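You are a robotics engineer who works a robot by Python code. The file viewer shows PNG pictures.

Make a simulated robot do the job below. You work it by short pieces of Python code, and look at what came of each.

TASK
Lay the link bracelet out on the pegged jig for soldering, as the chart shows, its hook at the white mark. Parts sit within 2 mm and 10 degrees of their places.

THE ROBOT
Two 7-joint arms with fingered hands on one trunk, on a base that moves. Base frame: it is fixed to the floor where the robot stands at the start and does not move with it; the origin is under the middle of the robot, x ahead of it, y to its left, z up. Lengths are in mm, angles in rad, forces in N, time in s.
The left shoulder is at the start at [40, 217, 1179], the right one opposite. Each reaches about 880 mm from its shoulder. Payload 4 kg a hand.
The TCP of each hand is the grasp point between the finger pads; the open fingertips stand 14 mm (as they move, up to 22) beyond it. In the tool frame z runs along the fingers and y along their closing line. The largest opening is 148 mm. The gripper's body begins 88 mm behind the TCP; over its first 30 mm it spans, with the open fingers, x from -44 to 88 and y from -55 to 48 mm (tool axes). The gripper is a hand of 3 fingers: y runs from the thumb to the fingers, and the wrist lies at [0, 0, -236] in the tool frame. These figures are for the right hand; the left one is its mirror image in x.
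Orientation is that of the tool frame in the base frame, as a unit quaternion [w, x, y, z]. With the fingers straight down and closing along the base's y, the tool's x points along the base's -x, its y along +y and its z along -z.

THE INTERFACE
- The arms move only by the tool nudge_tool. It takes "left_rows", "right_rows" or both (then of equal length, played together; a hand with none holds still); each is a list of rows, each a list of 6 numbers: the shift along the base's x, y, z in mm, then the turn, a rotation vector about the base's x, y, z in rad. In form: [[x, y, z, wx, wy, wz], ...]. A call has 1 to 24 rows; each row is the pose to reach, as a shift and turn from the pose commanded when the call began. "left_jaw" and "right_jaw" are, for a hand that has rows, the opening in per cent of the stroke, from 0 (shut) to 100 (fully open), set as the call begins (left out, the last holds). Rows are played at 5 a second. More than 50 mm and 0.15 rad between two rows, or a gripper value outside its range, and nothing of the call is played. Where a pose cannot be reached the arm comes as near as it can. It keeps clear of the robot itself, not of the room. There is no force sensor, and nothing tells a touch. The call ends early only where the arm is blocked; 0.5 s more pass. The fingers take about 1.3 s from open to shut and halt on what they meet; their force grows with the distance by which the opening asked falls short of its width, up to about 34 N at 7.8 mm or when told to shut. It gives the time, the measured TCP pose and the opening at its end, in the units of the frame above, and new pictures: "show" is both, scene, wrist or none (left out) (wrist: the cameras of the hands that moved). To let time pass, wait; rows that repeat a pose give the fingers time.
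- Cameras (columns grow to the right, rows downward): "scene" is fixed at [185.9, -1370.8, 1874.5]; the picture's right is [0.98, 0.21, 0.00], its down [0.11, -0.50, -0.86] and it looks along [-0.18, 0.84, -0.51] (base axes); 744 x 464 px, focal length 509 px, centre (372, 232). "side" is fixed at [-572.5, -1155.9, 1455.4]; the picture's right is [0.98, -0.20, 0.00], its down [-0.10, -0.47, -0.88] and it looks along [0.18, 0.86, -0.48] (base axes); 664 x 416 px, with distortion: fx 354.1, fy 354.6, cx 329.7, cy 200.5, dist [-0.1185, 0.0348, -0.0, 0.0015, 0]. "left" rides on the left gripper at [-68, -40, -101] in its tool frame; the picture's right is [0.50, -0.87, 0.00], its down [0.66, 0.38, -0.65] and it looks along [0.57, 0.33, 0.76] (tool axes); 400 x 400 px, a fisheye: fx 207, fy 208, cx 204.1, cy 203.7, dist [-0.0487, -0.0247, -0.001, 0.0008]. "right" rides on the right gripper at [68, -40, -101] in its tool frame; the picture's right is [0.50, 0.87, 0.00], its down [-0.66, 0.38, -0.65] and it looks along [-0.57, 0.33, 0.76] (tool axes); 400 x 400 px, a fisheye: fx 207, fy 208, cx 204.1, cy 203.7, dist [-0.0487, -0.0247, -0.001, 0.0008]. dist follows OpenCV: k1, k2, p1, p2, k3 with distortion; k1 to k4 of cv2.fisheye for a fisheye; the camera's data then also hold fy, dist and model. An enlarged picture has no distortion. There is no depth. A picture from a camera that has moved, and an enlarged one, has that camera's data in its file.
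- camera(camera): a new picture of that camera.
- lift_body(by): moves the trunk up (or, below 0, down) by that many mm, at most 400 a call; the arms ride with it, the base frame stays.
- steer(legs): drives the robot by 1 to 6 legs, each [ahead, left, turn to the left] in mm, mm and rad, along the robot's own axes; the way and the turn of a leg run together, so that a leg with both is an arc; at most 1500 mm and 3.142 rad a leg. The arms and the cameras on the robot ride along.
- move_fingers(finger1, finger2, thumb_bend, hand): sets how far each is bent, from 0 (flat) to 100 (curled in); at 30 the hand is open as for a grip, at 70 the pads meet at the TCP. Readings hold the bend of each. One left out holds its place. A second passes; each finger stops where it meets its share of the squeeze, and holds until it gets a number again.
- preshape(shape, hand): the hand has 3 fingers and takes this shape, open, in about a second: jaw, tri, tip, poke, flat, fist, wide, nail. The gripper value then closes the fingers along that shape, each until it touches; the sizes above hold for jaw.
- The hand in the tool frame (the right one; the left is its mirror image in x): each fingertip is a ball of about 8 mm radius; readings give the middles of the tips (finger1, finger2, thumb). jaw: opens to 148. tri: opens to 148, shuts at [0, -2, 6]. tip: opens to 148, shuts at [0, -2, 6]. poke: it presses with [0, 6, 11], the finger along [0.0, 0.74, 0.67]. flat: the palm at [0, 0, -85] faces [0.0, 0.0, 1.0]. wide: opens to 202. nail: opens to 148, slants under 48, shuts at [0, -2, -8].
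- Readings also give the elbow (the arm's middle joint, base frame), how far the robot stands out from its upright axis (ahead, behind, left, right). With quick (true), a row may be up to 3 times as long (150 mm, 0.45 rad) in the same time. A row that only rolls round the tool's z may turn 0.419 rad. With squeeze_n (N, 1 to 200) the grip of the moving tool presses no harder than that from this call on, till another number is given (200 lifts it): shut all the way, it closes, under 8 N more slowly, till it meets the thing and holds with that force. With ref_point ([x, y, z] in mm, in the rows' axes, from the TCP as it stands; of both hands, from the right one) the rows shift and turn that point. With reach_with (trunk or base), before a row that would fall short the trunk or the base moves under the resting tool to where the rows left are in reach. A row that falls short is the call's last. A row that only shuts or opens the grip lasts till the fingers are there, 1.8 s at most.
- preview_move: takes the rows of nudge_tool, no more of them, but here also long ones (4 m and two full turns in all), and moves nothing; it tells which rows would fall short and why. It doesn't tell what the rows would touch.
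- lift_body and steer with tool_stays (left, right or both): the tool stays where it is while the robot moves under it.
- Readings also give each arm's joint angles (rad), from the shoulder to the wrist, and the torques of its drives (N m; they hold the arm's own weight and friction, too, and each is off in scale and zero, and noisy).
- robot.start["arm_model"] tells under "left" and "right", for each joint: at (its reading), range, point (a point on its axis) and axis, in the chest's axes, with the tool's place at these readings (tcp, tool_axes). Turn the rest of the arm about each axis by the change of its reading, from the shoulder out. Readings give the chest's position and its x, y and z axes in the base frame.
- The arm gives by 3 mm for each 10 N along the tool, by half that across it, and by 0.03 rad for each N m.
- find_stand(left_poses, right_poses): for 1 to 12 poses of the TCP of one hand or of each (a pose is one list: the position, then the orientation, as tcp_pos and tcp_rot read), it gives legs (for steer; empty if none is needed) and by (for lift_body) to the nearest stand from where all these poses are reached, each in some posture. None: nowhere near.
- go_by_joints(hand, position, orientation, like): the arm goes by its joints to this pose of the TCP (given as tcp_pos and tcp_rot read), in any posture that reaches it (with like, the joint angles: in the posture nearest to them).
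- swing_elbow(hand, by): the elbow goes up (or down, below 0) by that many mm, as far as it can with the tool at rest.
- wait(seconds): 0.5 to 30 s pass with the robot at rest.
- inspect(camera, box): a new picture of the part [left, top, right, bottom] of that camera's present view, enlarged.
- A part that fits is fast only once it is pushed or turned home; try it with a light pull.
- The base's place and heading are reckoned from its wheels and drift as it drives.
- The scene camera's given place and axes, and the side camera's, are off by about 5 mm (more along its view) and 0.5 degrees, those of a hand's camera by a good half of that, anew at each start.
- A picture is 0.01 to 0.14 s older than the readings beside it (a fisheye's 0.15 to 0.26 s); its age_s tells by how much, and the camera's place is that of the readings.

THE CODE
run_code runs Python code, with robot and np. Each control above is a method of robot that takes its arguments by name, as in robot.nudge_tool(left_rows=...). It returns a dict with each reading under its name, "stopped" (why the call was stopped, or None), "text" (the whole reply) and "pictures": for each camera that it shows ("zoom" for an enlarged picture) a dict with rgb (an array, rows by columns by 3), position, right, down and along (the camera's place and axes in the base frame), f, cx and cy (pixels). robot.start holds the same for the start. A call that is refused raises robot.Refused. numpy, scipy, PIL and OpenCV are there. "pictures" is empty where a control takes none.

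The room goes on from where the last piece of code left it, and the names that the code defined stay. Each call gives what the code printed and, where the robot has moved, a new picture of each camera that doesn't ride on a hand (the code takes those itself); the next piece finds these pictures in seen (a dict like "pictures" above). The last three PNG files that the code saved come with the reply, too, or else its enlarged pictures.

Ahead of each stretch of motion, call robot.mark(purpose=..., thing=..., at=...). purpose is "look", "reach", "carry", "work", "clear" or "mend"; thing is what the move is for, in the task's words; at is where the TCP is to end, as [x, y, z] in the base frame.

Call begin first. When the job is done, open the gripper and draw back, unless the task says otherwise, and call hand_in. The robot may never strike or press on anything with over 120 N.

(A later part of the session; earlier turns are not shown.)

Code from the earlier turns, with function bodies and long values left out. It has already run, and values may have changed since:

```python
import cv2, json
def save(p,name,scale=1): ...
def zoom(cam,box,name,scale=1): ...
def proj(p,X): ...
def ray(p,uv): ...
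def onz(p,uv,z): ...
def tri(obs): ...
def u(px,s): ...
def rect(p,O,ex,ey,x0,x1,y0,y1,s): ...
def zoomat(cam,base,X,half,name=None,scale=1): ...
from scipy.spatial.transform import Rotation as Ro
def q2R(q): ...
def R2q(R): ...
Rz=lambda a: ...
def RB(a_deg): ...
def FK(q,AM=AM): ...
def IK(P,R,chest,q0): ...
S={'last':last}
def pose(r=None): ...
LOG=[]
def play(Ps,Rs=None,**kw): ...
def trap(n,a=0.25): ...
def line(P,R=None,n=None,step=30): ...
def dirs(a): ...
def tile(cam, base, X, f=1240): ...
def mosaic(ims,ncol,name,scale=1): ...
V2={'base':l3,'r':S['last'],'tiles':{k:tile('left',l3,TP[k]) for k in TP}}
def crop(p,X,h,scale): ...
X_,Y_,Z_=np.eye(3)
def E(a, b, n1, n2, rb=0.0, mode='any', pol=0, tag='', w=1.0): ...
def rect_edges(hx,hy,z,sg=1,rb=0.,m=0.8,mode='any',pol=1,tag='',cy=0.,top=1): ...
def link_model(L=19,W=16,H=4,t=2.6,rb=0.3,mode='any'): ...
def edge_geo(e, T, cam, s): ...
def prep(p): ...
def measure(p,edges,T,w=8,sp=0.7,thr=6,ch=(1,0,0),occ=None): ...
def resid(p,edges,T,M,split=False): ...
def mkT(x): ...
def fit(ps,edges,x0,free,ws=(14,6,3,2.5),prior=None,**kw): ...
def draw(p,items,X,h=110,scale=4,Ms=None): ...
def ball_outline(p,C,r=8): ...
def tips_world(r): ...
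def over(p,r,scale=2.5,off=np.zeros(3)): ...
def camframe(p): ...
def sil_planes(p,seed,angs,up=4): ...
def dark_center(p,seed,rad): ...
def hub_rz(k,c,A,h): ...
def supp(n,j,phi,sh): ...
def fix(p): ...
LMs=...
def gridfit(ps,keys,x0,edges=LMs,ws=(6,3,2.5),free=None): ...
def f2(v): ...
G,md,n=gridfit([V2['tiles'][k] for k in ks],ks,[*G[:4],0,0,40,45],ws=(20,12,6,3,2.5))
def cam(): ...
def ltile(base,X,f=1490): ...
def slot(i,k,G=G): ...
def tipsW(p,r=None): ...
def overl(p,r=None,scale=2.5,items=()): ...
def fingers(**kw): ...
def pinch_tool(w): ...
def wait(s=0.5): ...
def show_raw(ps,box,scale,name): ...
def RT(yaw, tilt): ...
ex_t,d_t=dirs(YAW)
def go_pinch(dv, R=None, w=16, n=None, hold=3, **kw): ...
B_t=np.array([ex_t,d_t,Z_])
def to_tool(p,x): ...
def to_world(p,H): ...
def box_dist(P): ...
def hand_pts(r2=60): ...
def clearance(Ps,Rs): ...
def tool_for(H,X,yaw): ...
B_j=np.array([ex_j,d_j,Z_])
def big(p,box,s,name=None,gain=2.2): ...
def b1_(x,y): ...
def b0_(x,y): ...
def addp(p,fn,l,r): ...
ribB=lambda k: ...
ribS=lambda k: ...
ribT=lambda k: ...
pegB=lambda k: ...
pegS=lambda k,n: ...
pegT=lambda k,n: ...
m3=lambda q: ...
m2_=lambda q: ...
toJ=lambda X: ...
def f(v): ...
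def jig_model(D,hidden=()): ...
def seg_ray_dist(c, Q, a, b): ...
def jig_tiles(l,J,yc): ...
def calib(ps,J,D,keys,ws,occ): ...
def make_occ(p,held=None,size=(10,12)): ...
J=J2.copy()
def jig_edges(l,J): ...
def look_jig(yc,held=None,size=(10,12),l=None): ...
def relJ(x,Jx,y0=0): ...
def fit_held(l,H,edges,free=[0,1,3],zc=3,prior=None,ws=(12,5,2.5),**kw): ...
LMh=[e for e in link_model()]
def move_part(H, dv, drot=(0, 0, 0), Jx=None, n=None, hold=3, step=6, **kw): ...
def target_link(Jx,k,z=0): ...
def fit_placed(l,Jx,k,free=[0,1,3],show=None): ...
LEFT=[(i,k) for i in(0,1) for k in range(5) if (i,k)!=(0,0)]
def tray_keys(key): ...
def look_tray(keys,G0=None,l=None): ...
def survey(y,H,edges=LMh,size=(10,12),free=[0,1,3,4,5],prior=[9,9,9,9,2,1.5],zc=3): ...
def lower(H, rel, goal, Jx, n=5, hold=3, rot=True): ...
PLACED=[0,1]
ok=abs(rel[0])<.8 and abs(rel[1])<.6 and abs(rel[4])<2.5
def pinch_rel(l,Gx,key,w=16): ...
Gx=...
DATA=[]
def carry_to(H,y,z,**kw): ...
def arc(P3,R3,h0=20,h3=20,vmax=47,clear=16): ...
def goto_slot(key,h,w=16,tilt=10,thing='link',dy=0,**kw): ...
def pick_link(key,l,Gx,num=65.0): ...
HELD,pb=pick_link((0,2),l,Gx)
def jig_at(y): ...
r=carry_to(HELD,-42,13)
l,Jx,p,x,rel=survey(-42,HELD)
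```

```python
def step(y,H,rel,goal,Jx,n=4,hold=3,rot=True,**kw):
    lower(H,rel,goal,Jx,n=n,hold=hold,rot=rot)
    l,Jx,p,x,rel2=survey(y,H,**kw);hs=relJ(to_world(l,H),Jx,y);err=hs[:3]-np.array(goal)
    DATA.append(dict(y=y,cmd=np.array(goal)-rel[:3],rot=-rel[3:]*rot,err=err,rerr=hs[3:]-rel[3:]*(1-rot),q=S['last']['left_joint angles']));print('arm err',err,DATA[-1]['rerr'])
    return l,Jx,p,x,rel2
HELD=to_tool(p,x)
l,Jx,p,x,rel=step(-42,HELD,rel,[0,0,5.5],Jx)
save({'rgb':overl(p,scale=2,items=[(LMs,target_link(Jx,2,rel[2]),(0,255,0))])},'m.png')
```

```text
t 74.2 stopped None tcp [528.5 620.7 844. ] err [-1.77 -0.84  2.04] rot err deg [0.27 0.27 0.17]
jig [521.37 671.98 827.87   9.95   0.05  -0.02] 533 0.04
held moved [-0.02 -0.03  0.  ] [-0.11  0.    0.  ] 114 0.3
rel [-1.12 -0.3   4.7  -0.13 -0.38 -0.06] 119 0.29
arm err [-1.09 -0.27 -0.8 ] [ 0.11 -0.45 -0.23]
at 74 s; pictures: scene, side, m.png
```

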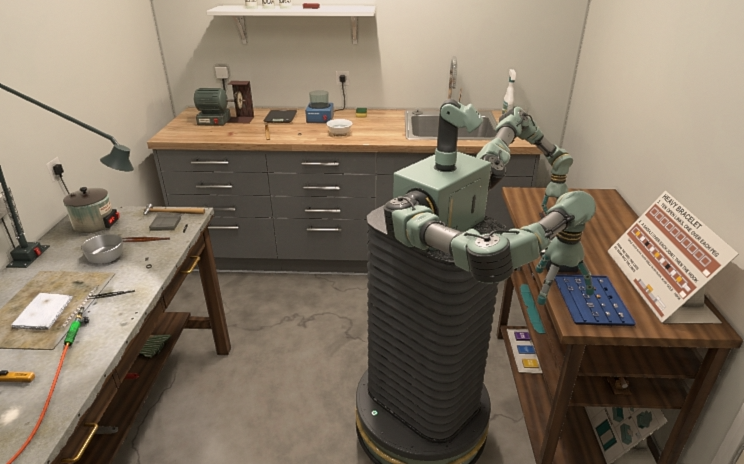

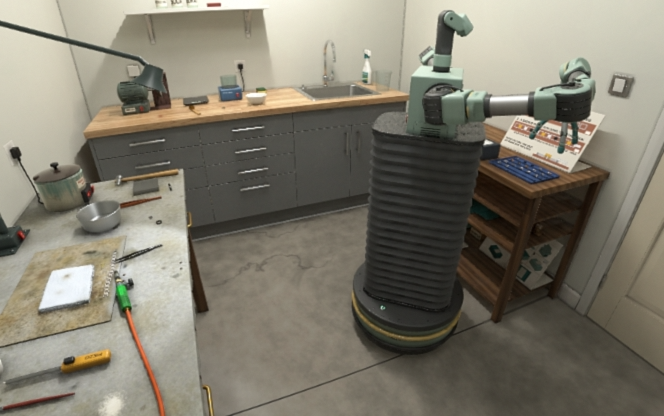

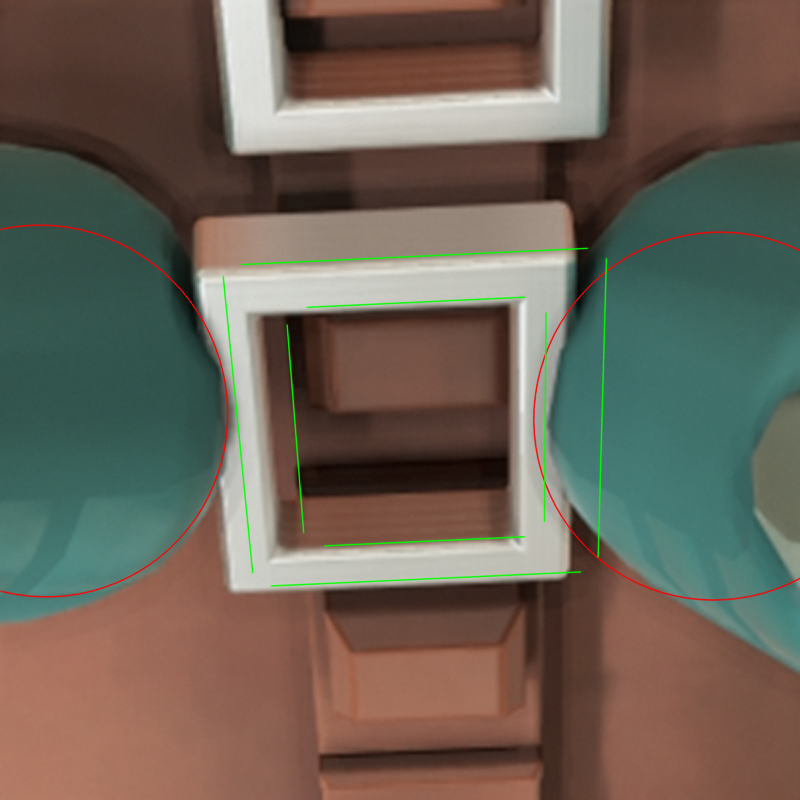

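```python
HELD=to_tool(p,x)
l,Jx,p,x,rel=step(-42,HELD,rel,[0,0,2.3],Jx,n=3,rot=False)
def finish_link(k,name):
    global l,Jx,p,x,rel,HELD
    HELD=to_tool(p,x)
    l,Jx,p,x,rel=step(-21*k,HELD,rel,[0,0,0.1],Jx,n=2,rot=False)
    if abs(rel[0])<.8 and abs(rel[1])<.8 and abs(rel[4])<2.5 and rel[2]<.9:
        robot.mark(purpose='clear',thing=name,at=[float(v) for v in l['tcp']+[0,0,15]])
        fingers(finger1=62.4,thumb_bend=62.4);PLACED.append(k)
        l,Jx=look_jig(-21*k,None);p,x,rel=fit_placed(l,Jx,k,[0,1,3,4])
        return abs(rel[0])<.8 and abs(rel[1])<.6 and abs(rel[4])<2.5
    return False
if abs(rel[0])<.8 and abs(rel[1])<.8: print(finish_link(2,'third link'))
save({'rgb':overl(p,scale=2,items=[(LMs,target_link(Jx,2,0),(0,255,0))])},'m.png')
```

```text
t 75.5 stopped None tcp [530.4 621.4 840.5] err [-0.92 -0.64  0.95] rot err deg [0.27 0.27 0.17]
jig [521.07 671.52 828.31   9.92   0.03  -0.  ] 528 0.04
held moved [-0.01  0.03  0.  ] [0.01 0.   0.  ] 113 0.32
rel [ 0.54 -0.02  2.32  0.06 -0.46 -0.18] 119 0.24
arm err [ 0.53 -0.05  0.02] [-0.01  0.04  0.1 ]
t 76.6 stopped None tcp [529.1 621.  838. ] err [-1.68 -0.96  0.67] rot err deg [0.27 0.27 0.17]
jig [521.98 669.45 828.22   9.97  -0.01  -0.01] 524 0.06
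held moved [ 0.01 -0.14  0.  ] [0.18 0.   0.  ] 115 0.28
rel [ 0.02  0.24 -0.3   0.26 -0.32 -0.26] 120 0.25
arm err [ 0.01  0.37 -0.4 ] [ 0.01  0.02 -0.09]
t 77.6 None bend [62.0, 42.0, 61.0] tips [[-19.8, 11.0, 5.7], [-0.1, -23.1, 5.7]] dist 39.38
jig [521.97 669.3  828.12   9.98  -0.02  -0.02] 526 0.06
link 2 [ 0.13  0.59  0.    0.23  0.   -0.  ] 109 0.38
True
at 78 s; pictures: scene, side, m.png
```

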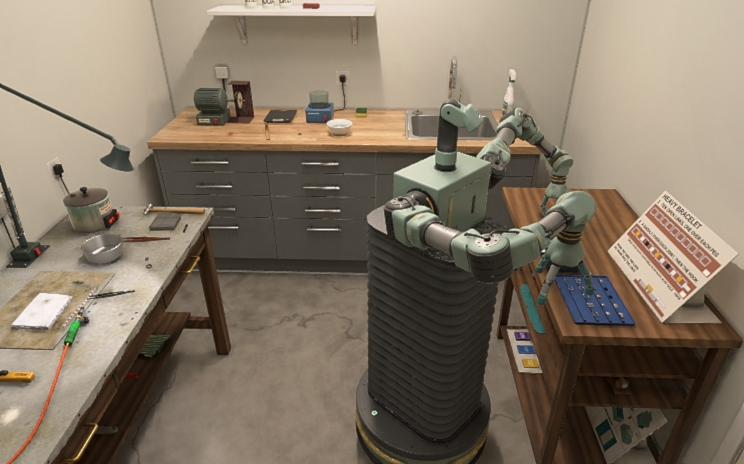

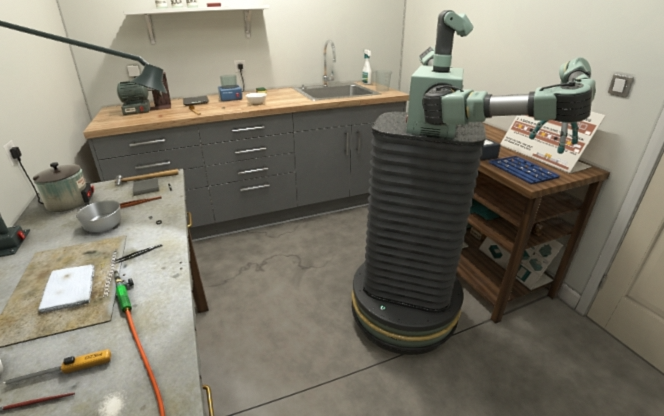

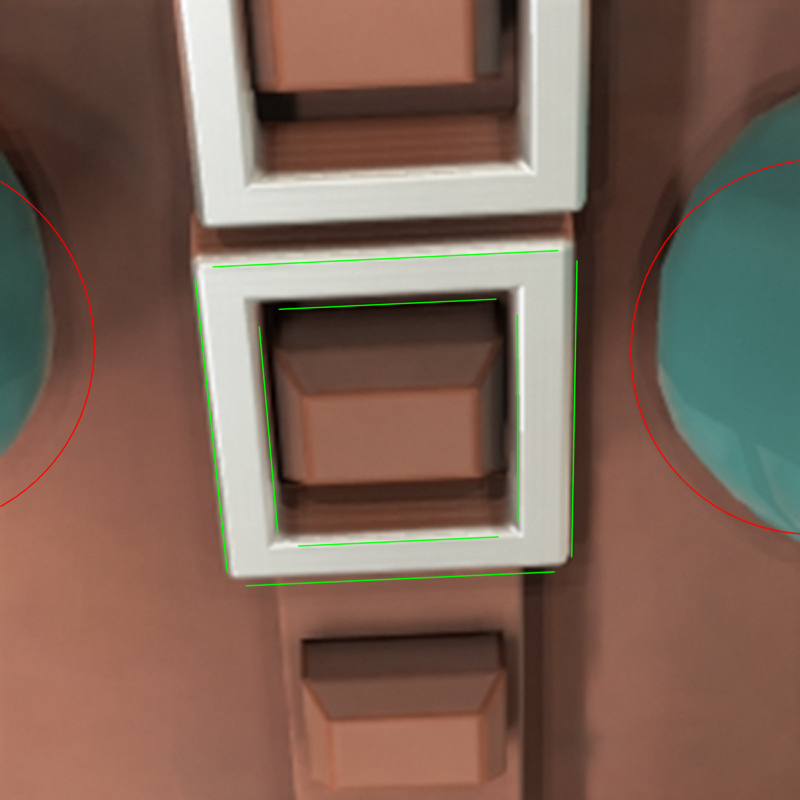

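```python
SD=dict(L=10.6,W=9.9,H=7.3,rb=.7,lh=3.75,lw=9.8,lt=1.2,lw2=9.8)
def saddle_model(D=SD,pol=0):
    hx,hy,H=D['W']/2,D['L']/2,D['H'];o=rect_edges(hx,hy,H,1,D['rb'],m=1.2,mode='sil',pol=pol,tag='t')
    o.append(E([-4,hy,0],[4,hy,0],Y_,-Z_,0.1,'sil',pol,'legN'))
    for s in(-1,1):
        o.append(E([s*D['lw2']/2,hy,.4],[s*D['lw']/2,hy,D['lh']-.3],Y_,X_*s,0.1,'sil',pol,'legV'+'LR'[s>0]))
    return o
def saddle_wire(D=SD):
    hx,hy,H=D['W']/2,D['L']/2,D['H'];o=rect_edges(hx,hy,H,1,D['rb'],m=.7,tag='t')
    for n in(-1,1):
        for s in(-1,1):
            for yy in(hy,hy-D['lt']): o.append(E([s*D['lw2']/2,n*yy,0],[s*D['lw']/2,n*yy,D['lh']],Y_,X_*s))
            o.append(E([s*D['lw2']/2,n*hy,0],[s*D['lw2']/2,n*(hy-D['lt']),0],Z_,X_*s))
        o.append(E([-D['lw2']/2,n*hy,0],[D['lw2']/2,n*hy,0],Y_,-Z_))
    return o
ks=[(0,1),(0,2),(0,3),(0,4),(1,0),(1,2),(1,3),(1,4)]
Gv,md,n=gridfit([V2['tiles'][k] for k in ks],ks,G,ws=(6,3,2.5),free=[0,1,2,3,4,5]);print(Gv,md)
ims=[]
for k in [(2,0),(2,2),(3,2),(2,3)]:
    p_=V2['tiles'][k];x0=np.r_[slot(*k,Gv),Gv[3:6]]
    ims.append(draw(p_,[(saddle_wire(),mkT(x0),(255,0,0))],x0[:3]+[0,0,4],62,7))
mosaic(ims,2,'m.png')
```

```text
[570.26  16.41 810.7    9.98  -0.08   0.01  40.    45.  ] 0.23564689674939748
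at 78 s; pictures: m.png
```

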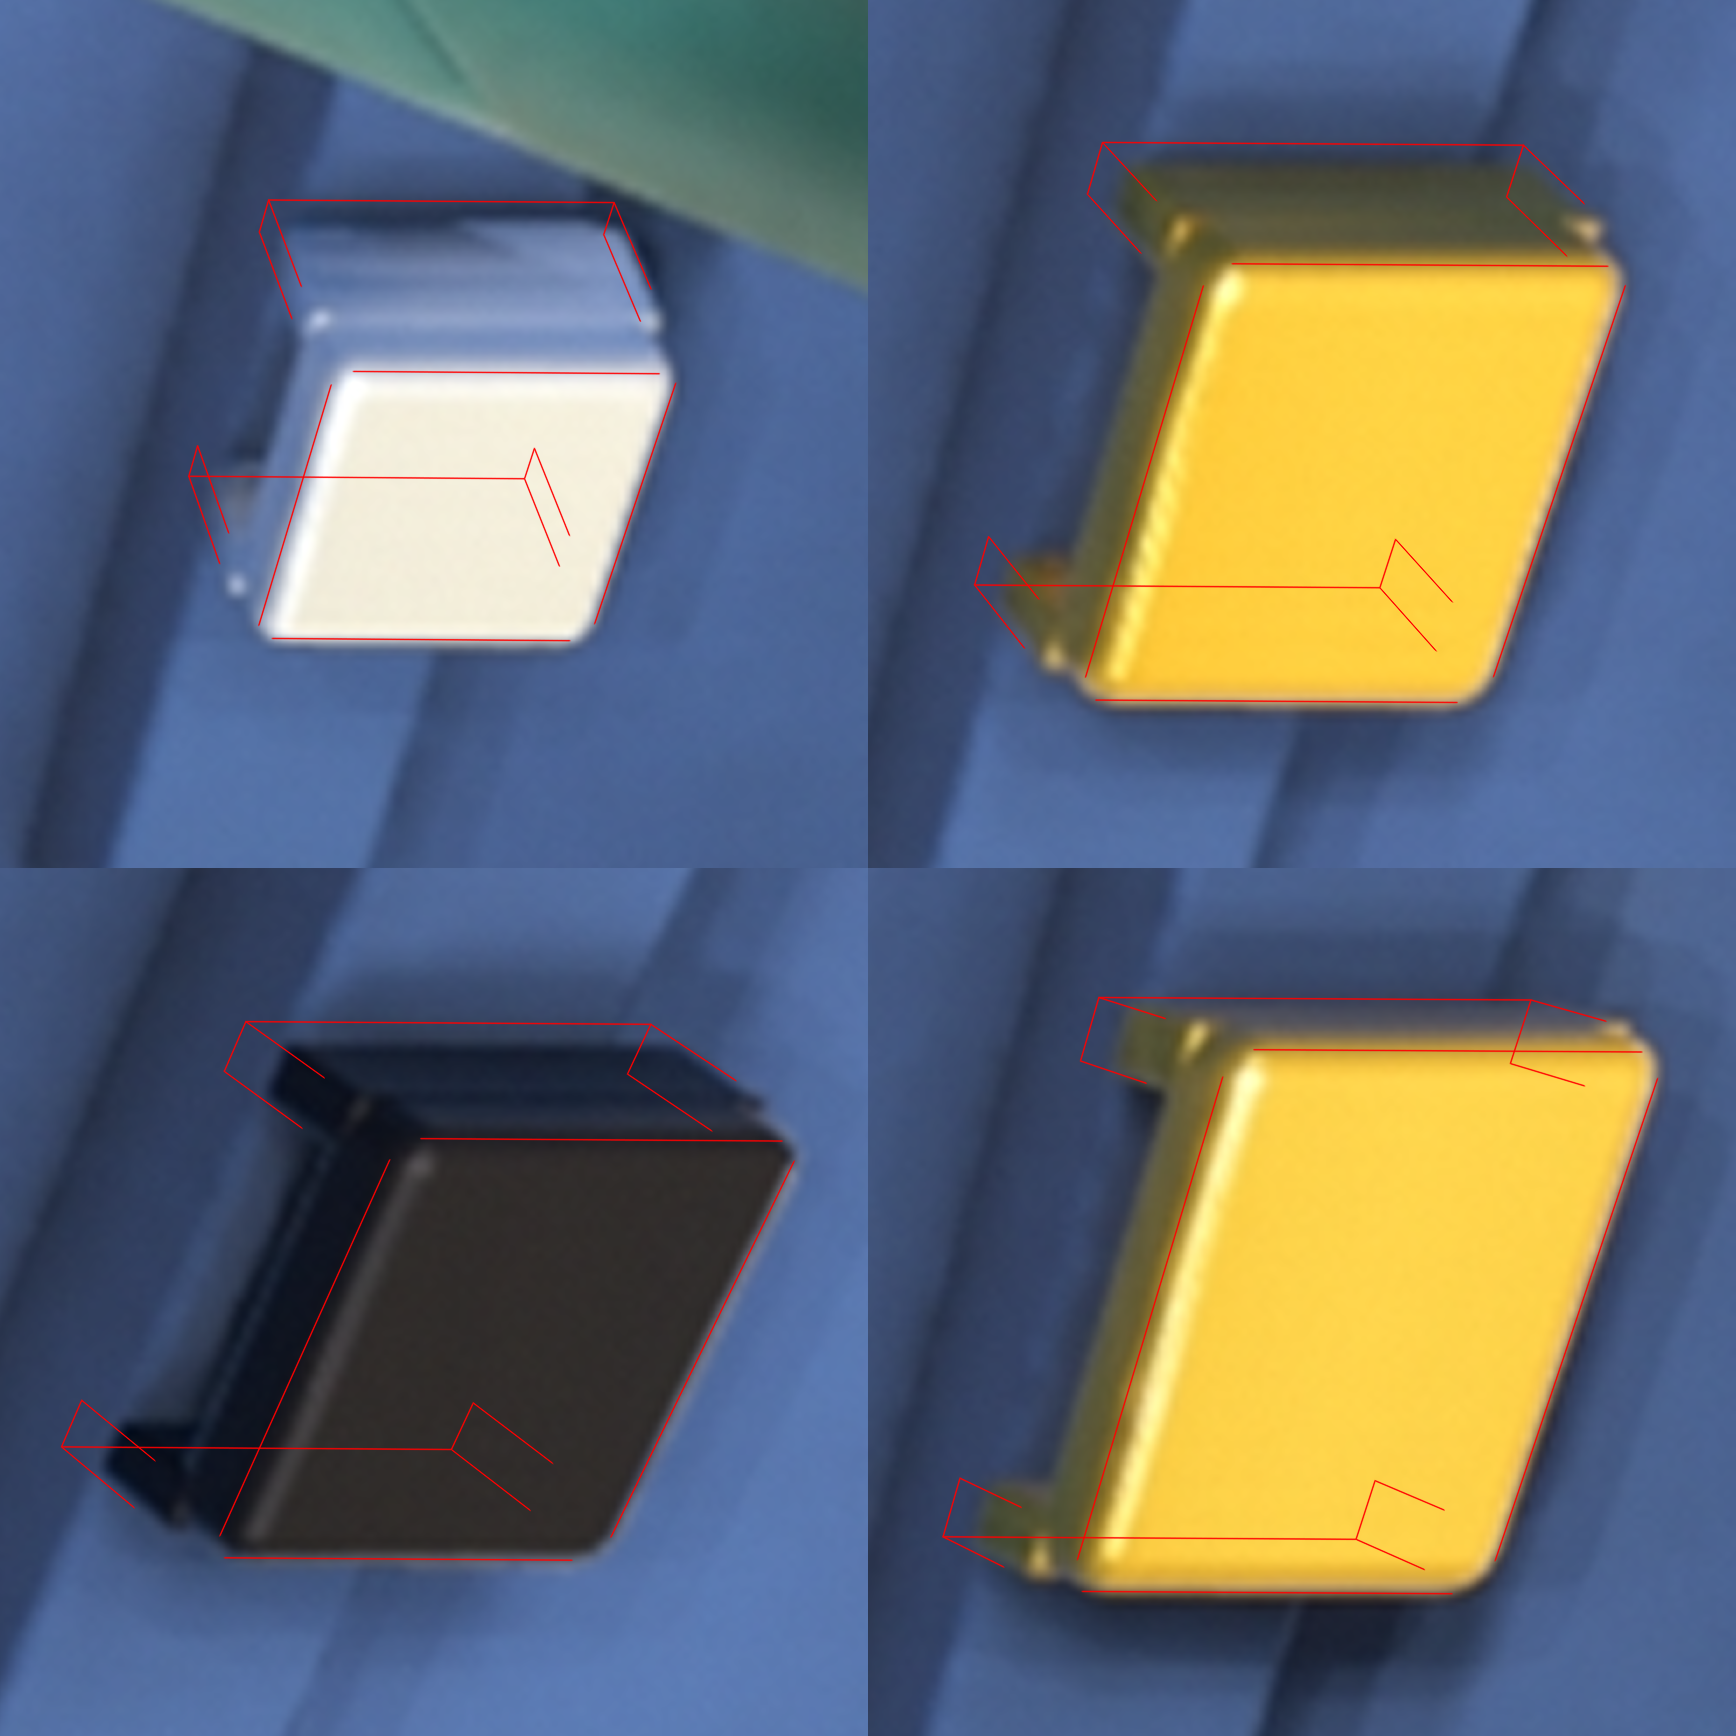

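```python
NAMES='first second third fourth fifth sixth seventh eighth ninth tenth'.split()
def fetch_link(key,k):
    global l,Jx,p,x,rel,HELD,pb,Gx
    r=goto_slot(key,13,thing=NAMES[k]+' link');print(r['left_bend'],r['left_fingertips'])
    l,Gx=look_tray(tray_keys(key));print('pinch rel',pinch_rel(l,Gx,key))
    SHOTS.append((l,Gx,{kk:ltile(l,slot(*kk,Gx)+[0,0,4],1490) for kk in [(i,j) for i in(2,3) for j in range(5) if abs(j-key[1])<=1]}))
    HELD,pb=pick_link(key,l,Gx)
    robot.mark(purpose='carry',thing=NAMES[k]+' link to its peg',at=jig_at(-21*k))
    r=carry_to(HELD,-21*k,12)
    l,Jx,p,x,rel=survey(-21*k,HELD);hs=relJ(to_world(l,HELD),Jx,-21*k);print('arrival err',hs[:3]-[0,0,12])
    S['joff']=S['joff']-0.5*(hs[:3]-[0,0,12])@B_j
def pick_link(key,l,Gx,num=65.0):
    rel=pinch_rel(l,Gx,key);cmd=np.array([0,0.4,2.7])-rel
    go_pinch(cmd@B_t,n=4,hold=3)
    l,Gx=look_tray(tray_keys(key),Gx);rel2=pinch_rel(l,Gx,key);print('pinch rel',rel2,'move err',rel2-rel-cmd)
    assert abs(rel2[0])<1.5 and 1.5<rel2[2]<3.8 and abs(rel2[1])<2
    S['toff']=S['P']+S['R']@pinch_tool(16)-rel2@B_t-slot(*key)
    fingers(finger1=num,thumb_bend=num)
    l2_=cam();C=slot(*key,Gx)+(l2_['tcp']-l['tcp']);pb=ltile(l2_,C+[0,0,3],1200)
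    x,inf=fit(pb,LMh,[*C,13],[0,1,3],ws=(25,12,5,2.5));print('gripped',(x[:3]-C)@B_t.T,x[3:],inf['n'],round(inf['med'],2))
    t=np.array(S['last']['left_fingertips']);assert 27<np.linalg.norm(t[0]-t[2])<32.5
    LEFT.remove(key);xn=np.r_[C+np.array([.7,-.5,0])@B_t,11,0,0]
    return to_tool(pb,xn),pb
def place_link(k):
    global l,Jx,p,x,rel,HELD
    y=-21*k;assert abs(rel[0])<4 and abs(rel[1])<4 and abs(rel[3])<12 and abs(rel[4])<8
    HELD=to_tool(p,x);l,Jx,p,x,rel=step(y,HELD,rel,[0,0,5.6],Jx)
    if abs(rel[0])>.6 or abs(rel[1])>.5:
        HELD=to_tool(p,x);l,Jx,p,x,rel=step(y,HELD,rel,[.25*rel[0],.25*rel[1],2.4 if abs(rel[1])<1.2 else 4.6],Jx,n=3,rot=False)
        if abs(rel[0])>1 or abs(rel[1])>.8: return False
    HELD=to_tool(p,x);l,Jx,p,x,rel=step(y,HELD,rel,[.25*rel[0],.25*rel[1],0.25],Jx,n=3 if rel[2]>3 else 2,rot=False)
    if abs(rel[0])<.8 and abs(rel[1])<.85 and abs(rel[4])<2.5 and rel[2]<1.1:
        robot.mark(purpose='clear',thing=NAMES[k]+' link',at=[float(v) for v in l['tcp']+[0,0,15]])
        fingers(finger1=62.4,thumb_bend=62.4);PLACED.append(k)
        l,Jx=look_jig(y,None);p,x,rel=fit_placed(l,Jx,k,[0,1,3,4])
        return abs(rel[0])<.8 and abs(rel[1])<.75 and abs(rel[4])<2.5
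    return False
SHOTS=[]
fetch_link((0,3),3);p1=overl(p,scale=1.6,items=[(LMs,mkT(x),(255,0,0))])
print(place_link(3))
mosaic([p1,overl(p,scale=1.6,items=[(LMs,target_link(Jx,3,0),(0,255,0))])],2,'m.png')
```

```text
arc len 543 rows 16 step 44 up 80 140 clear 17 top 917
t 81.7 stopped None tcp [549.3 140.9 831.3] err [-1.52 -0.28  0.96] rot err deg [0.08 0.09 0.06]
[62.0, 42.0, 62.0] [[-19.8, 11.0, 5.7], [51.1, 29.2, 6.2], [-0.1, -23.1, 5.7]]
tray [569.18  16.22 810.28   9.98   0.09  -0.03] 0.27 477
pinch rel [-0.84 -0.62 12.59]
t 83.2 stopped None tcp [550.  142.6 821.1] err [-1.47  0.27  0.65] rot err deg [0.08 0.09 0.06]
tray [570.53  17.17 811.67  10.03  -0.07  -0.33] 0.27 485
pinch rel [-0.32  0.31  2.79] move err [-0.32 -0.09  0.09]
t 84.6 None bend [65.0, 42.0, 66.0] tips [[-14.3, 9.1, 6.2], [-0.1, -16.5, 6.0]] dist 29.28
gripped [-0.18 -0.71  0.  ] [12.97  0.    0.  ] 110 0.33
arc len 526 rows 15 step 47 up 150 80 clear 17 top 921
t 88.5 stopped None tcp [533.2 600.8 850.8] err [-2.45  0.05  1.85] rot err deg [0.26 0.23 0.2 ]
[65.0, 42.0, 64.0] [[-15.0, 8.0, 5.5], [51.1, 29.2, 6.2], [-0.2, -16.6, 4.6]]
jig [521.88 671.83 828.34   9.96   0.04  -0.09] 564 0.05
held moved [-0.56 -0.35  0.  ] [-1.76  0.    0.  ] 113 0.59
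rel [-1.24 -0.78 11.26 -1.58 -1.59  0.74] 119 0.28
arrival err [-0.67 -0.16 -0.74]
t 90.0 stopped None tcp [535.8 601.5 844.2] err [-1.05  0.05  1.09] rot err deg [ 0.1   0.31 -0.09]
jig [522.19 669.97 828.19   9.93  -0.05  -0.03] 572 0.06
held moved [-0.06 -0.03  0.  ] [0.02 0.   0.  ] 114 0.32
rel [ 0.94 -0.23  6.39 -0.18 -0.26  0.15] 120 0.26
arm err [ 0.95 -0.18  0.79] [-0.07 -0.1  -0.02]
t 91.3 stopped None tcp [535.3 602.1 841.7] err [-0.82  0.61  2.58] rot err deg [0.09 0.31 0.01]
jig [520.79 671.47 829.69   9.91   0.07  -0.36] 557 0.07
held moved [-0. -0.  0.] [0.05 0.   0.  ] 115 0.36
rel [ 0.78  0.03  2.33 -0.18 -0.09  0.39] 119 0.33
arm err [ 0.54  0.07 -0.07] [-0.01  0.01  0.35]
t 92.4 stopped None tcp [534.1 600.8 838.8] err [-1.46 -0.58  1.77] rot err deg [ 0.1   0.31 -0.09]
jig [521.39 670.08 828.     9.97   0.06  -0.05] 555 0.06
held moved [0.14 0.05 0.  ] [0.03 0.   0.  ] 115 0.4
rel [-0.2  -1.08 -0.13  0.26 -1.52 -0.38] 120 0.29
arm err [-0.57 -1.   -0.38] [-0.01 -0.03 -0.26]
False
at 92 s; pictures: scene, side, m.png
```

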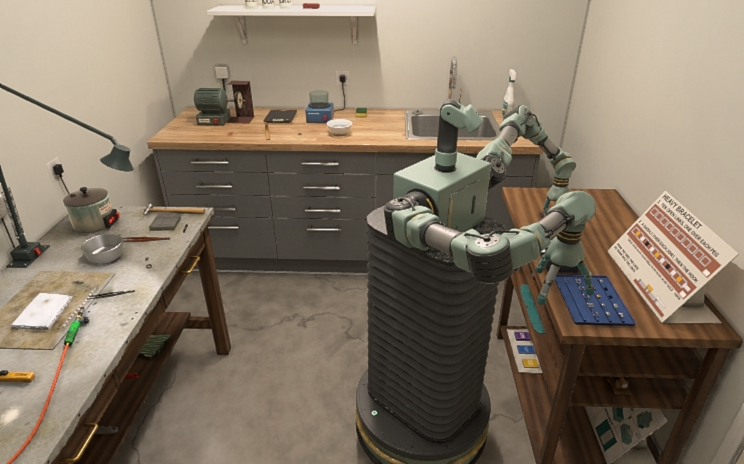

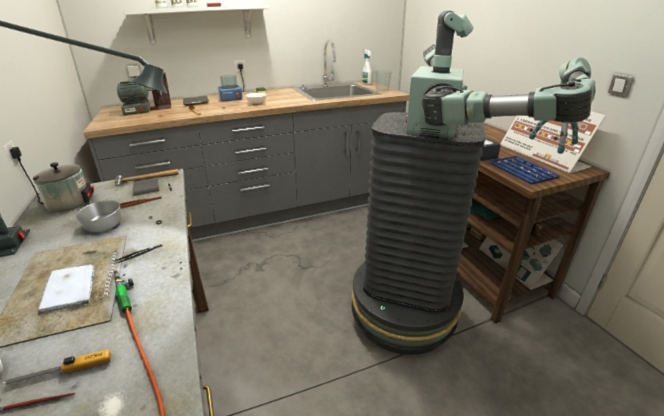

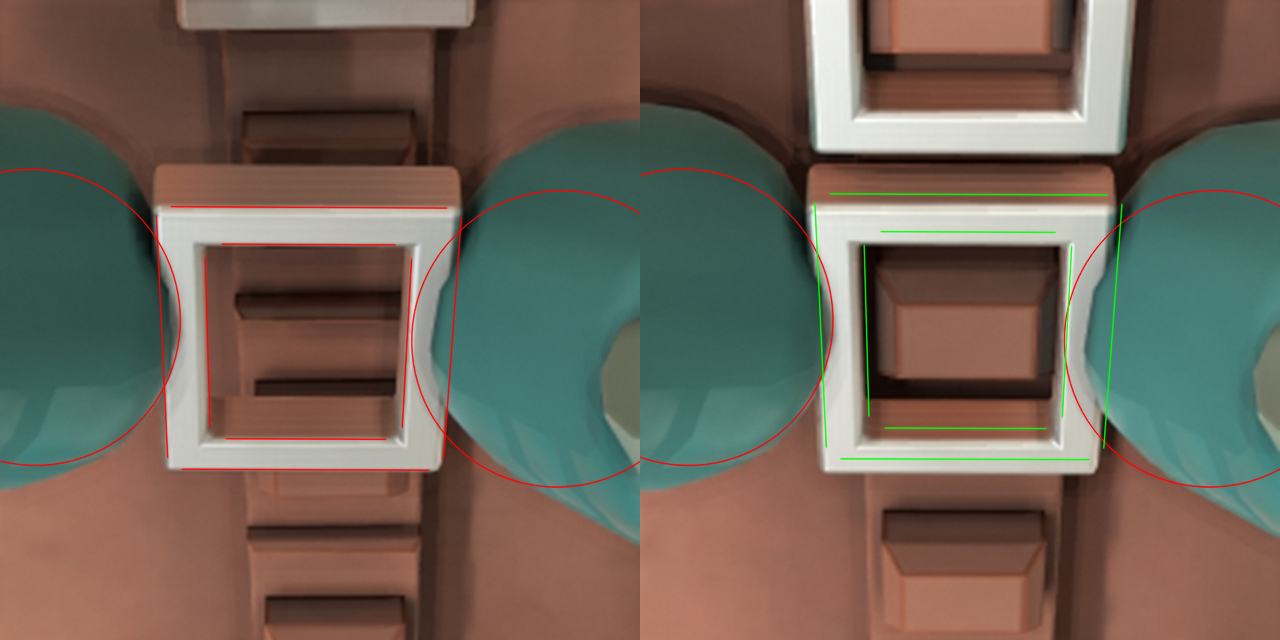

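```python
robot.mark(purpose='clear',thing='fourth link',at=[float(v) for v in l['tcp']+[0,0,15]])
fingers(finger1=62.4,thumb_bend=62.4);PLACED.append(3)
l,Jx=look_jig(-63,None)
for k in PLACED: p,x,rel=fit_placed(l,Jx,k,[0,1,3,4])
save({'rgb':overl(p,scale=1.6,items=[(LMs,target_link(Jx,3,0),(0,255,0))])},'m.png')
for P,R,r in LOG[-12:]:
    q=np.array(r['left_joint angles']);print(r['time'],P,q.tolist(),r['left_elbow'],r['chest position'],r['left_joint torques'][:4])
```

```text
t 93.4 None bend [62.0, 42.0, 62.0] tips [[-20.6, 11.8, 5.7], [-0.5, -22.6, 5.9]] dist 39.84
jig [521.39 670.19 828.07   9.98   0.06  -0.13] 564 0.05
link 0 [-0.11 -0.55  0.    3.2  -5.76  0.  ] 75 0.22
link 1 [ 0.66 -0.2  -0.    0.19  0.42  0.  ] 114 0.37
link 2 [-0.08  0.51 -0.    0.17  0.03  0.  ] 114 0.22
link 3 [ 0.02  0.41 -0.    0.79  0.05  0.  ] 107 0.35
64.8 [557.89  96.99 831.08] [0.74, 1.023, -0.916, 2.171, -2.573, 1.874, 1.632] [506.1, 412.3, 1037.5] [75.7, 72.0, 1180.5] [10.78, 7.7, 6.25, 1.39]
66.8 [558.81  97.17 820.19] [0.717, 1.018, -0.92, 2.154, -2.581, 1.847, 1.63] [503.4, 414.6, 1032.2] [75.7, 72.0, 1180.5] [10.77, 7.2, 6.56, 1.49]
72.8 [533.78 621.87 849.99] [0.894, 1.998, -1.73, 1.422, -1.145, 1.049, 0.084] [312.4, 585.2, 1254.1] [75.6, 75.1, 1178.0] [-1.73, 11.95, 4.64, -3.45]
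74.2 [530.27 621.54 841.96] [0.963, 2.011, -1.789, 1.45, -1.171, 1.007, 0.035] [301.9, 585.7, 1248.3] [74.2, 75.1, 1179.6] [-2.57, 11.51, 5.12, -2.7]
75.5 [531.32 622.04 839.55] [0.967, 2.002, -1.796, 1.44, -1.168, 1.007, 0.03] [305.5, 586.3, 1244.4] [74.3, 75.1, 1179.6] [-2.73, 11.75, 5.32, -2.81]
76.6 [530.78 621.96 837.33] [0.97, 1.998, -1.805, 1.436, -1.164, 1.0, 0.028] [305.1, 586.4, 1246.1] [74.3, 75.0, 1179.6] [-2.48, 11.19, 4.89, -3.19]
81.7 [550.82 141.18 830.34] [0.604, 1.147, -0.808, 2.238, -2.519, 1.798, 1.616] [483.3, 454.9, 1048.7] [76.3, 75.1, 1178.5] [8.57, 9.09, 6.18, 1.4]
83.2 [551.47 142.33 820.45] [0.581, 1.141, -0.812, 2.224, -2.529, 1.773, 1.618] [482.7, 455.7, 1046.9] [76.3, 75.1, 1178.5] [9.41, 9.1, 5.78, 1.49]
88.5 [535.65 600.75 848.95] [0.84, 2.005, -1.686, 1.506, -1.157, 0.993, 0.122] [312.8, 581.6, 1259.3] [75.9, 74.3, 1177.2] [-2.19, 13.35, 5.16, -2.62]
90.0 [536.85 601.45 843.11] [0.822, 2.002, -1.684, 1.527, -1.175, 0.941, 0.197] [315.3, 583.1, 1260.2] [75.8, 74.3, 1177.2] [-1.71, 13.34, 4.47, -3.14]
91.3 [536.12 601.49 839.12] [0.827, 1.995, -1.696, 1.524, -1.169, 0.93, 0.197] [319.4, 586.6, 1258.1] [75.9, 74.3, 1177.2] [-1.4, 12.99, 4.88, -3.17]
92.4 [535.56 601.38 837.03] [0.827, 1.993, -1.703, 1.529, -1.168, 0.922, 0.202] [319.4, 586.6, 1258.1] [75.9, 74.3, 1177.2] [-1.74, 13.14, 4.53, -2.7]
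at 93 s; pictures: scene, side, m.png
```

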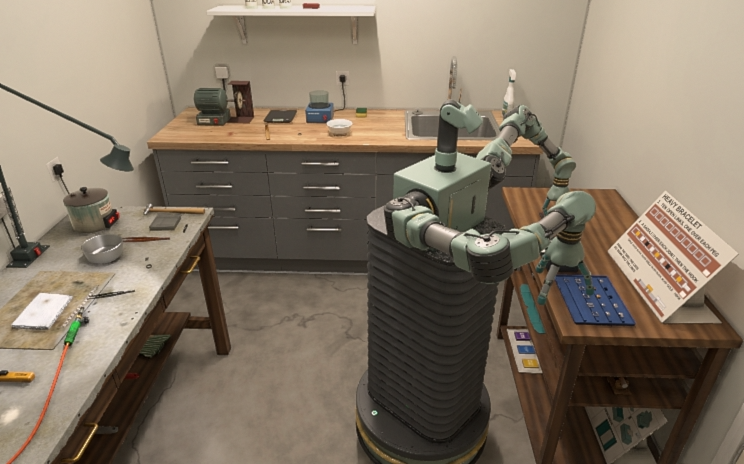

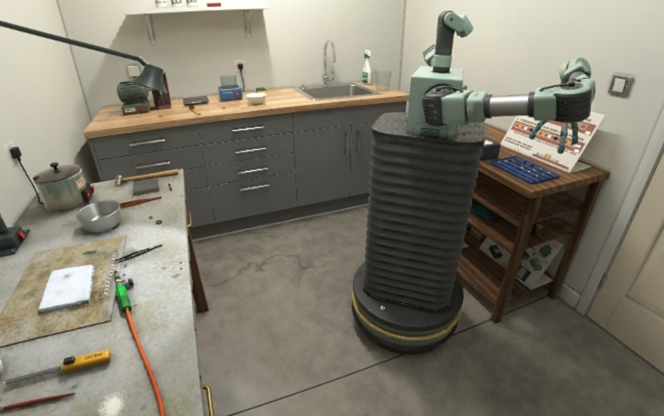

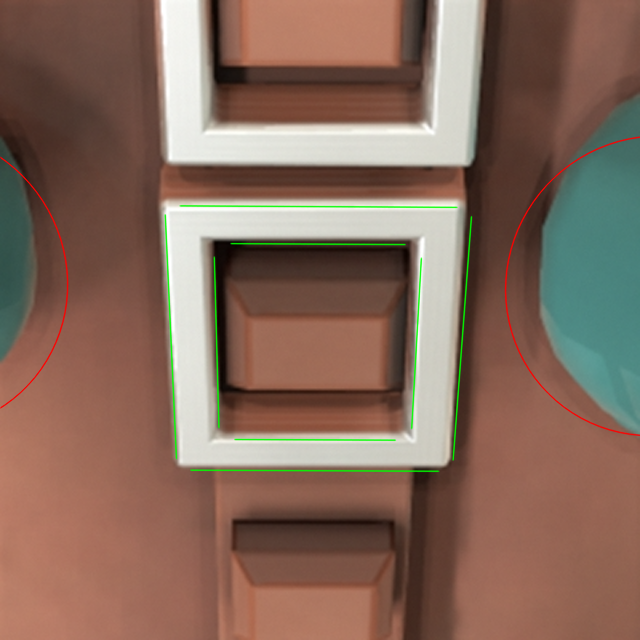

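```python
_pick=pick_link
def pick_link2(key,l,Gx):
    H,pb=_pick(key,l,Gx);return (H[0],H[1]+H[0]@np.array([0,0.3,0.7])),pb
pick_link=pick_link2
def tray_keys(key):
    return [k for k in LEFT if abs(k[0]-key[0])<=1 and -1<=k[1]-key[1]<=2]
R_=RT(10.05,10);P_=slot(0,4)+Z_*2.7-R_@pinch_tool(16);print('clearance to the box at the grip',clearance([P_],[R_]))
fetch_link((0,4),4);p1=overl(p,scale=1.6,items=[(LMs,mkT(x),(255,0,0))])
print(place_link(4))
mosaic([p1,overl(p,scale=1.6,items=[(LMs,target_link(Jx,4,0),(0,255,0))])],2,'m.png')
```

```text
clearance to the box at the grip 15.805002705058769
arc len 491 rows 15 step 43 up 80 160 clear 16 top 926
t 97.2 stopped None tcp [542.9 186.6 832.8] err [-1.09  0.21  2.13] rot err deg [ 0.08  0.34 -0.07]
[62.0, 42.0, 62.0] [[-20.2, 10.8, 5.9], [51.1, 29.2, 6.2], [-0.5, -22.6, 5.9]]
tray [570.42  18.11 810.29   9.88  -0.02  -0.  ] 0.19 239
pinch rel [ 1.09 -0.02 13.89]
t 99.2 stopped None tcp [541.6 186.7 823.5] err [-1.25  0.08  4.02] rot err deg [ 0.03  0.24 -0.06]
tray [571.18  16.27 811.54  10.1   -0.02  -0.31] 0.22 251
pinch rel [0.52 1.42 3.29] move err [0.52 1.02 0.59]
t 100.6 None bend [66.0, 42.0, 64.0] tips [[-14.0, 7.9, 5.0], [0.4, -19.6, 5.9]] dist 31.06
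gripped [ 2.59 -1.55  0.  ] [24.37  0.    0.  ] 114 0.7
arc len 471 rows 14 step 46 up 170 70 clear 13 top 925
t 104.5 stopped None tcp [537.6 578.5 848.7] err [-1.39 -1.82 -0.81] rot err deg [ 0.09  0.2  -0.09]
[68.0, 42.0, 65.0] [[-13.4, 3.2, 5.3], [51.1, 29.2, 6.2], [0.3, -16.7, 6.3]]
jig [521.59 671.02 827.57   9.95   0.03  -0.33] 536 0.08
held moved [0.93 0.5  0.  ] [0.21 0.   0.  ] 18 1.56
rel [ 1.44 -1.45 10.77 -0.3  -2.49  0.43] 22 0.03
arrival err [ 0.02 -1.53 -1.22]
t 106.0 stopped None tcp [536.2 579.9 845. ] err [-1.19 -1.14  1.  ] rot err deg [0.02 0.33 0.08]
jig [521.89 671.31 827.91   9.95   0.12  -0.02] 517 0.06
numpy/_core/fromnumeric.py:3860: RuntimeWarning: Mean of empty slice.
  return _methods._mean(a, axis=axis, dtype=dtype,
numpy/_core/_methods.py:144: RuntimeWarning: invalid value encountered in scalar divide
  ret = ret.dtype.type(ret / rcount)
held moved [119.87  -2.4    0.  ] [-0.32  0.    0.  ] 0 nan
rel [120.15  -1.88   6.29  -0.12  -0.08  -0.16] 5 0.0
arm err [0.27 0.32 0.73] [ 0.19 -0.08 -0.16]
t 107.8 stopped None tcp [447.5 565.7 843.6] err [-0.89 -1.15  1.33] rot err deg [-0.08  0.38  0.08]
jig [527.31 670.11 827.68   9.95   0.11  -0.01] 6 0.0
held moved [0. 0. 0.] [0. 0. 0.] 0 nan
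rel [25.38 -0.09  4.85 -0.19 -0.14 -0.08] 5 0.0
arm err [-4.65  0.38  0.25] [-0.07 -0.06  0.08]
False
at 108 s; pictures: scene, side, m.png
```

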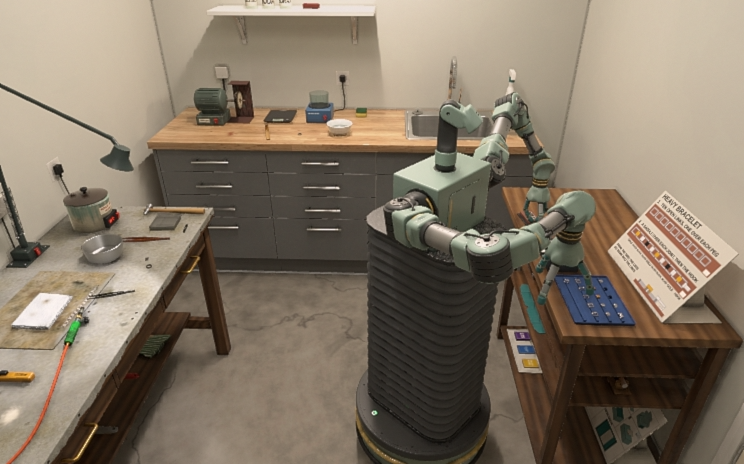

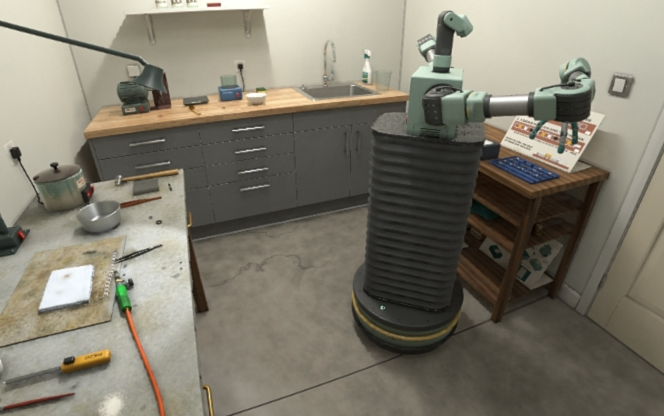

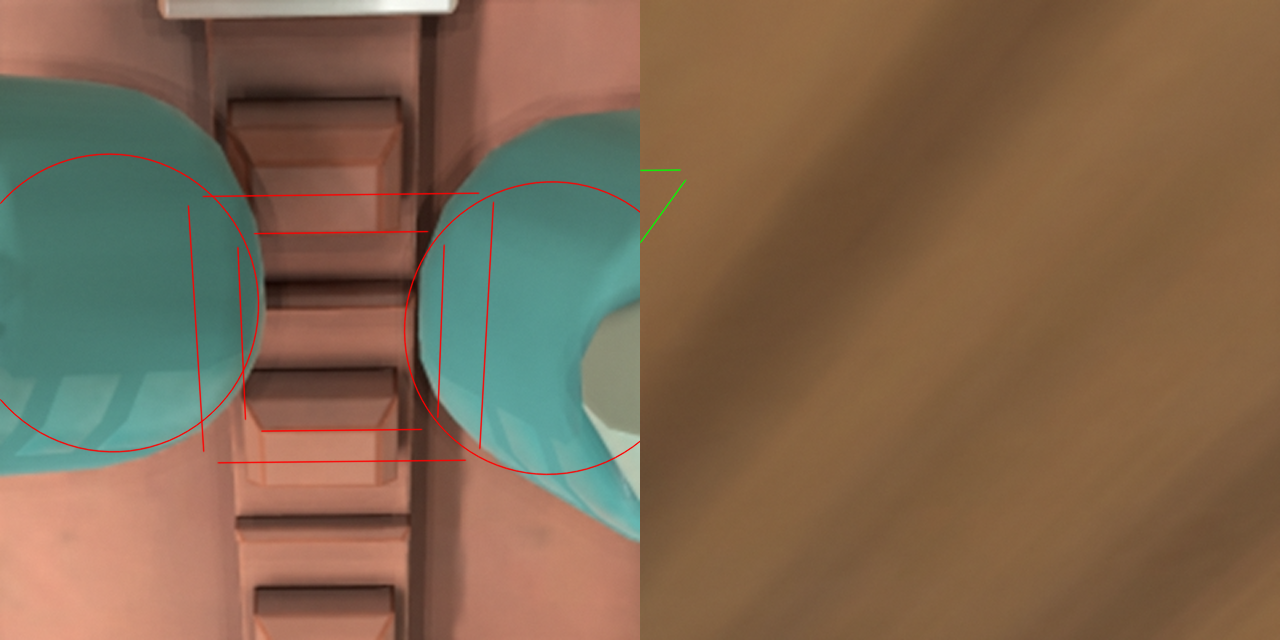

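```python
l=cam();save(l,'l.png',2)
r=robot.inspect(camera='side',box=[478,140,562,192]);save(r['pictures']['zoom'],'s.png',1.8)
r0=robot.camera(camera='right')['pictures']['right'];rz=tile('right',r0,slot(0,4)+[0,30,0],800)
mosaic([overl(pb,scale=2),cv2.resize(rz['rgb'],None,fx=2,fy=2,interpolation=cv2.INTER_CUBIC)],2,'m.png')
```

```text
at 108 s; pictures: l.png, s.png, m.png
```

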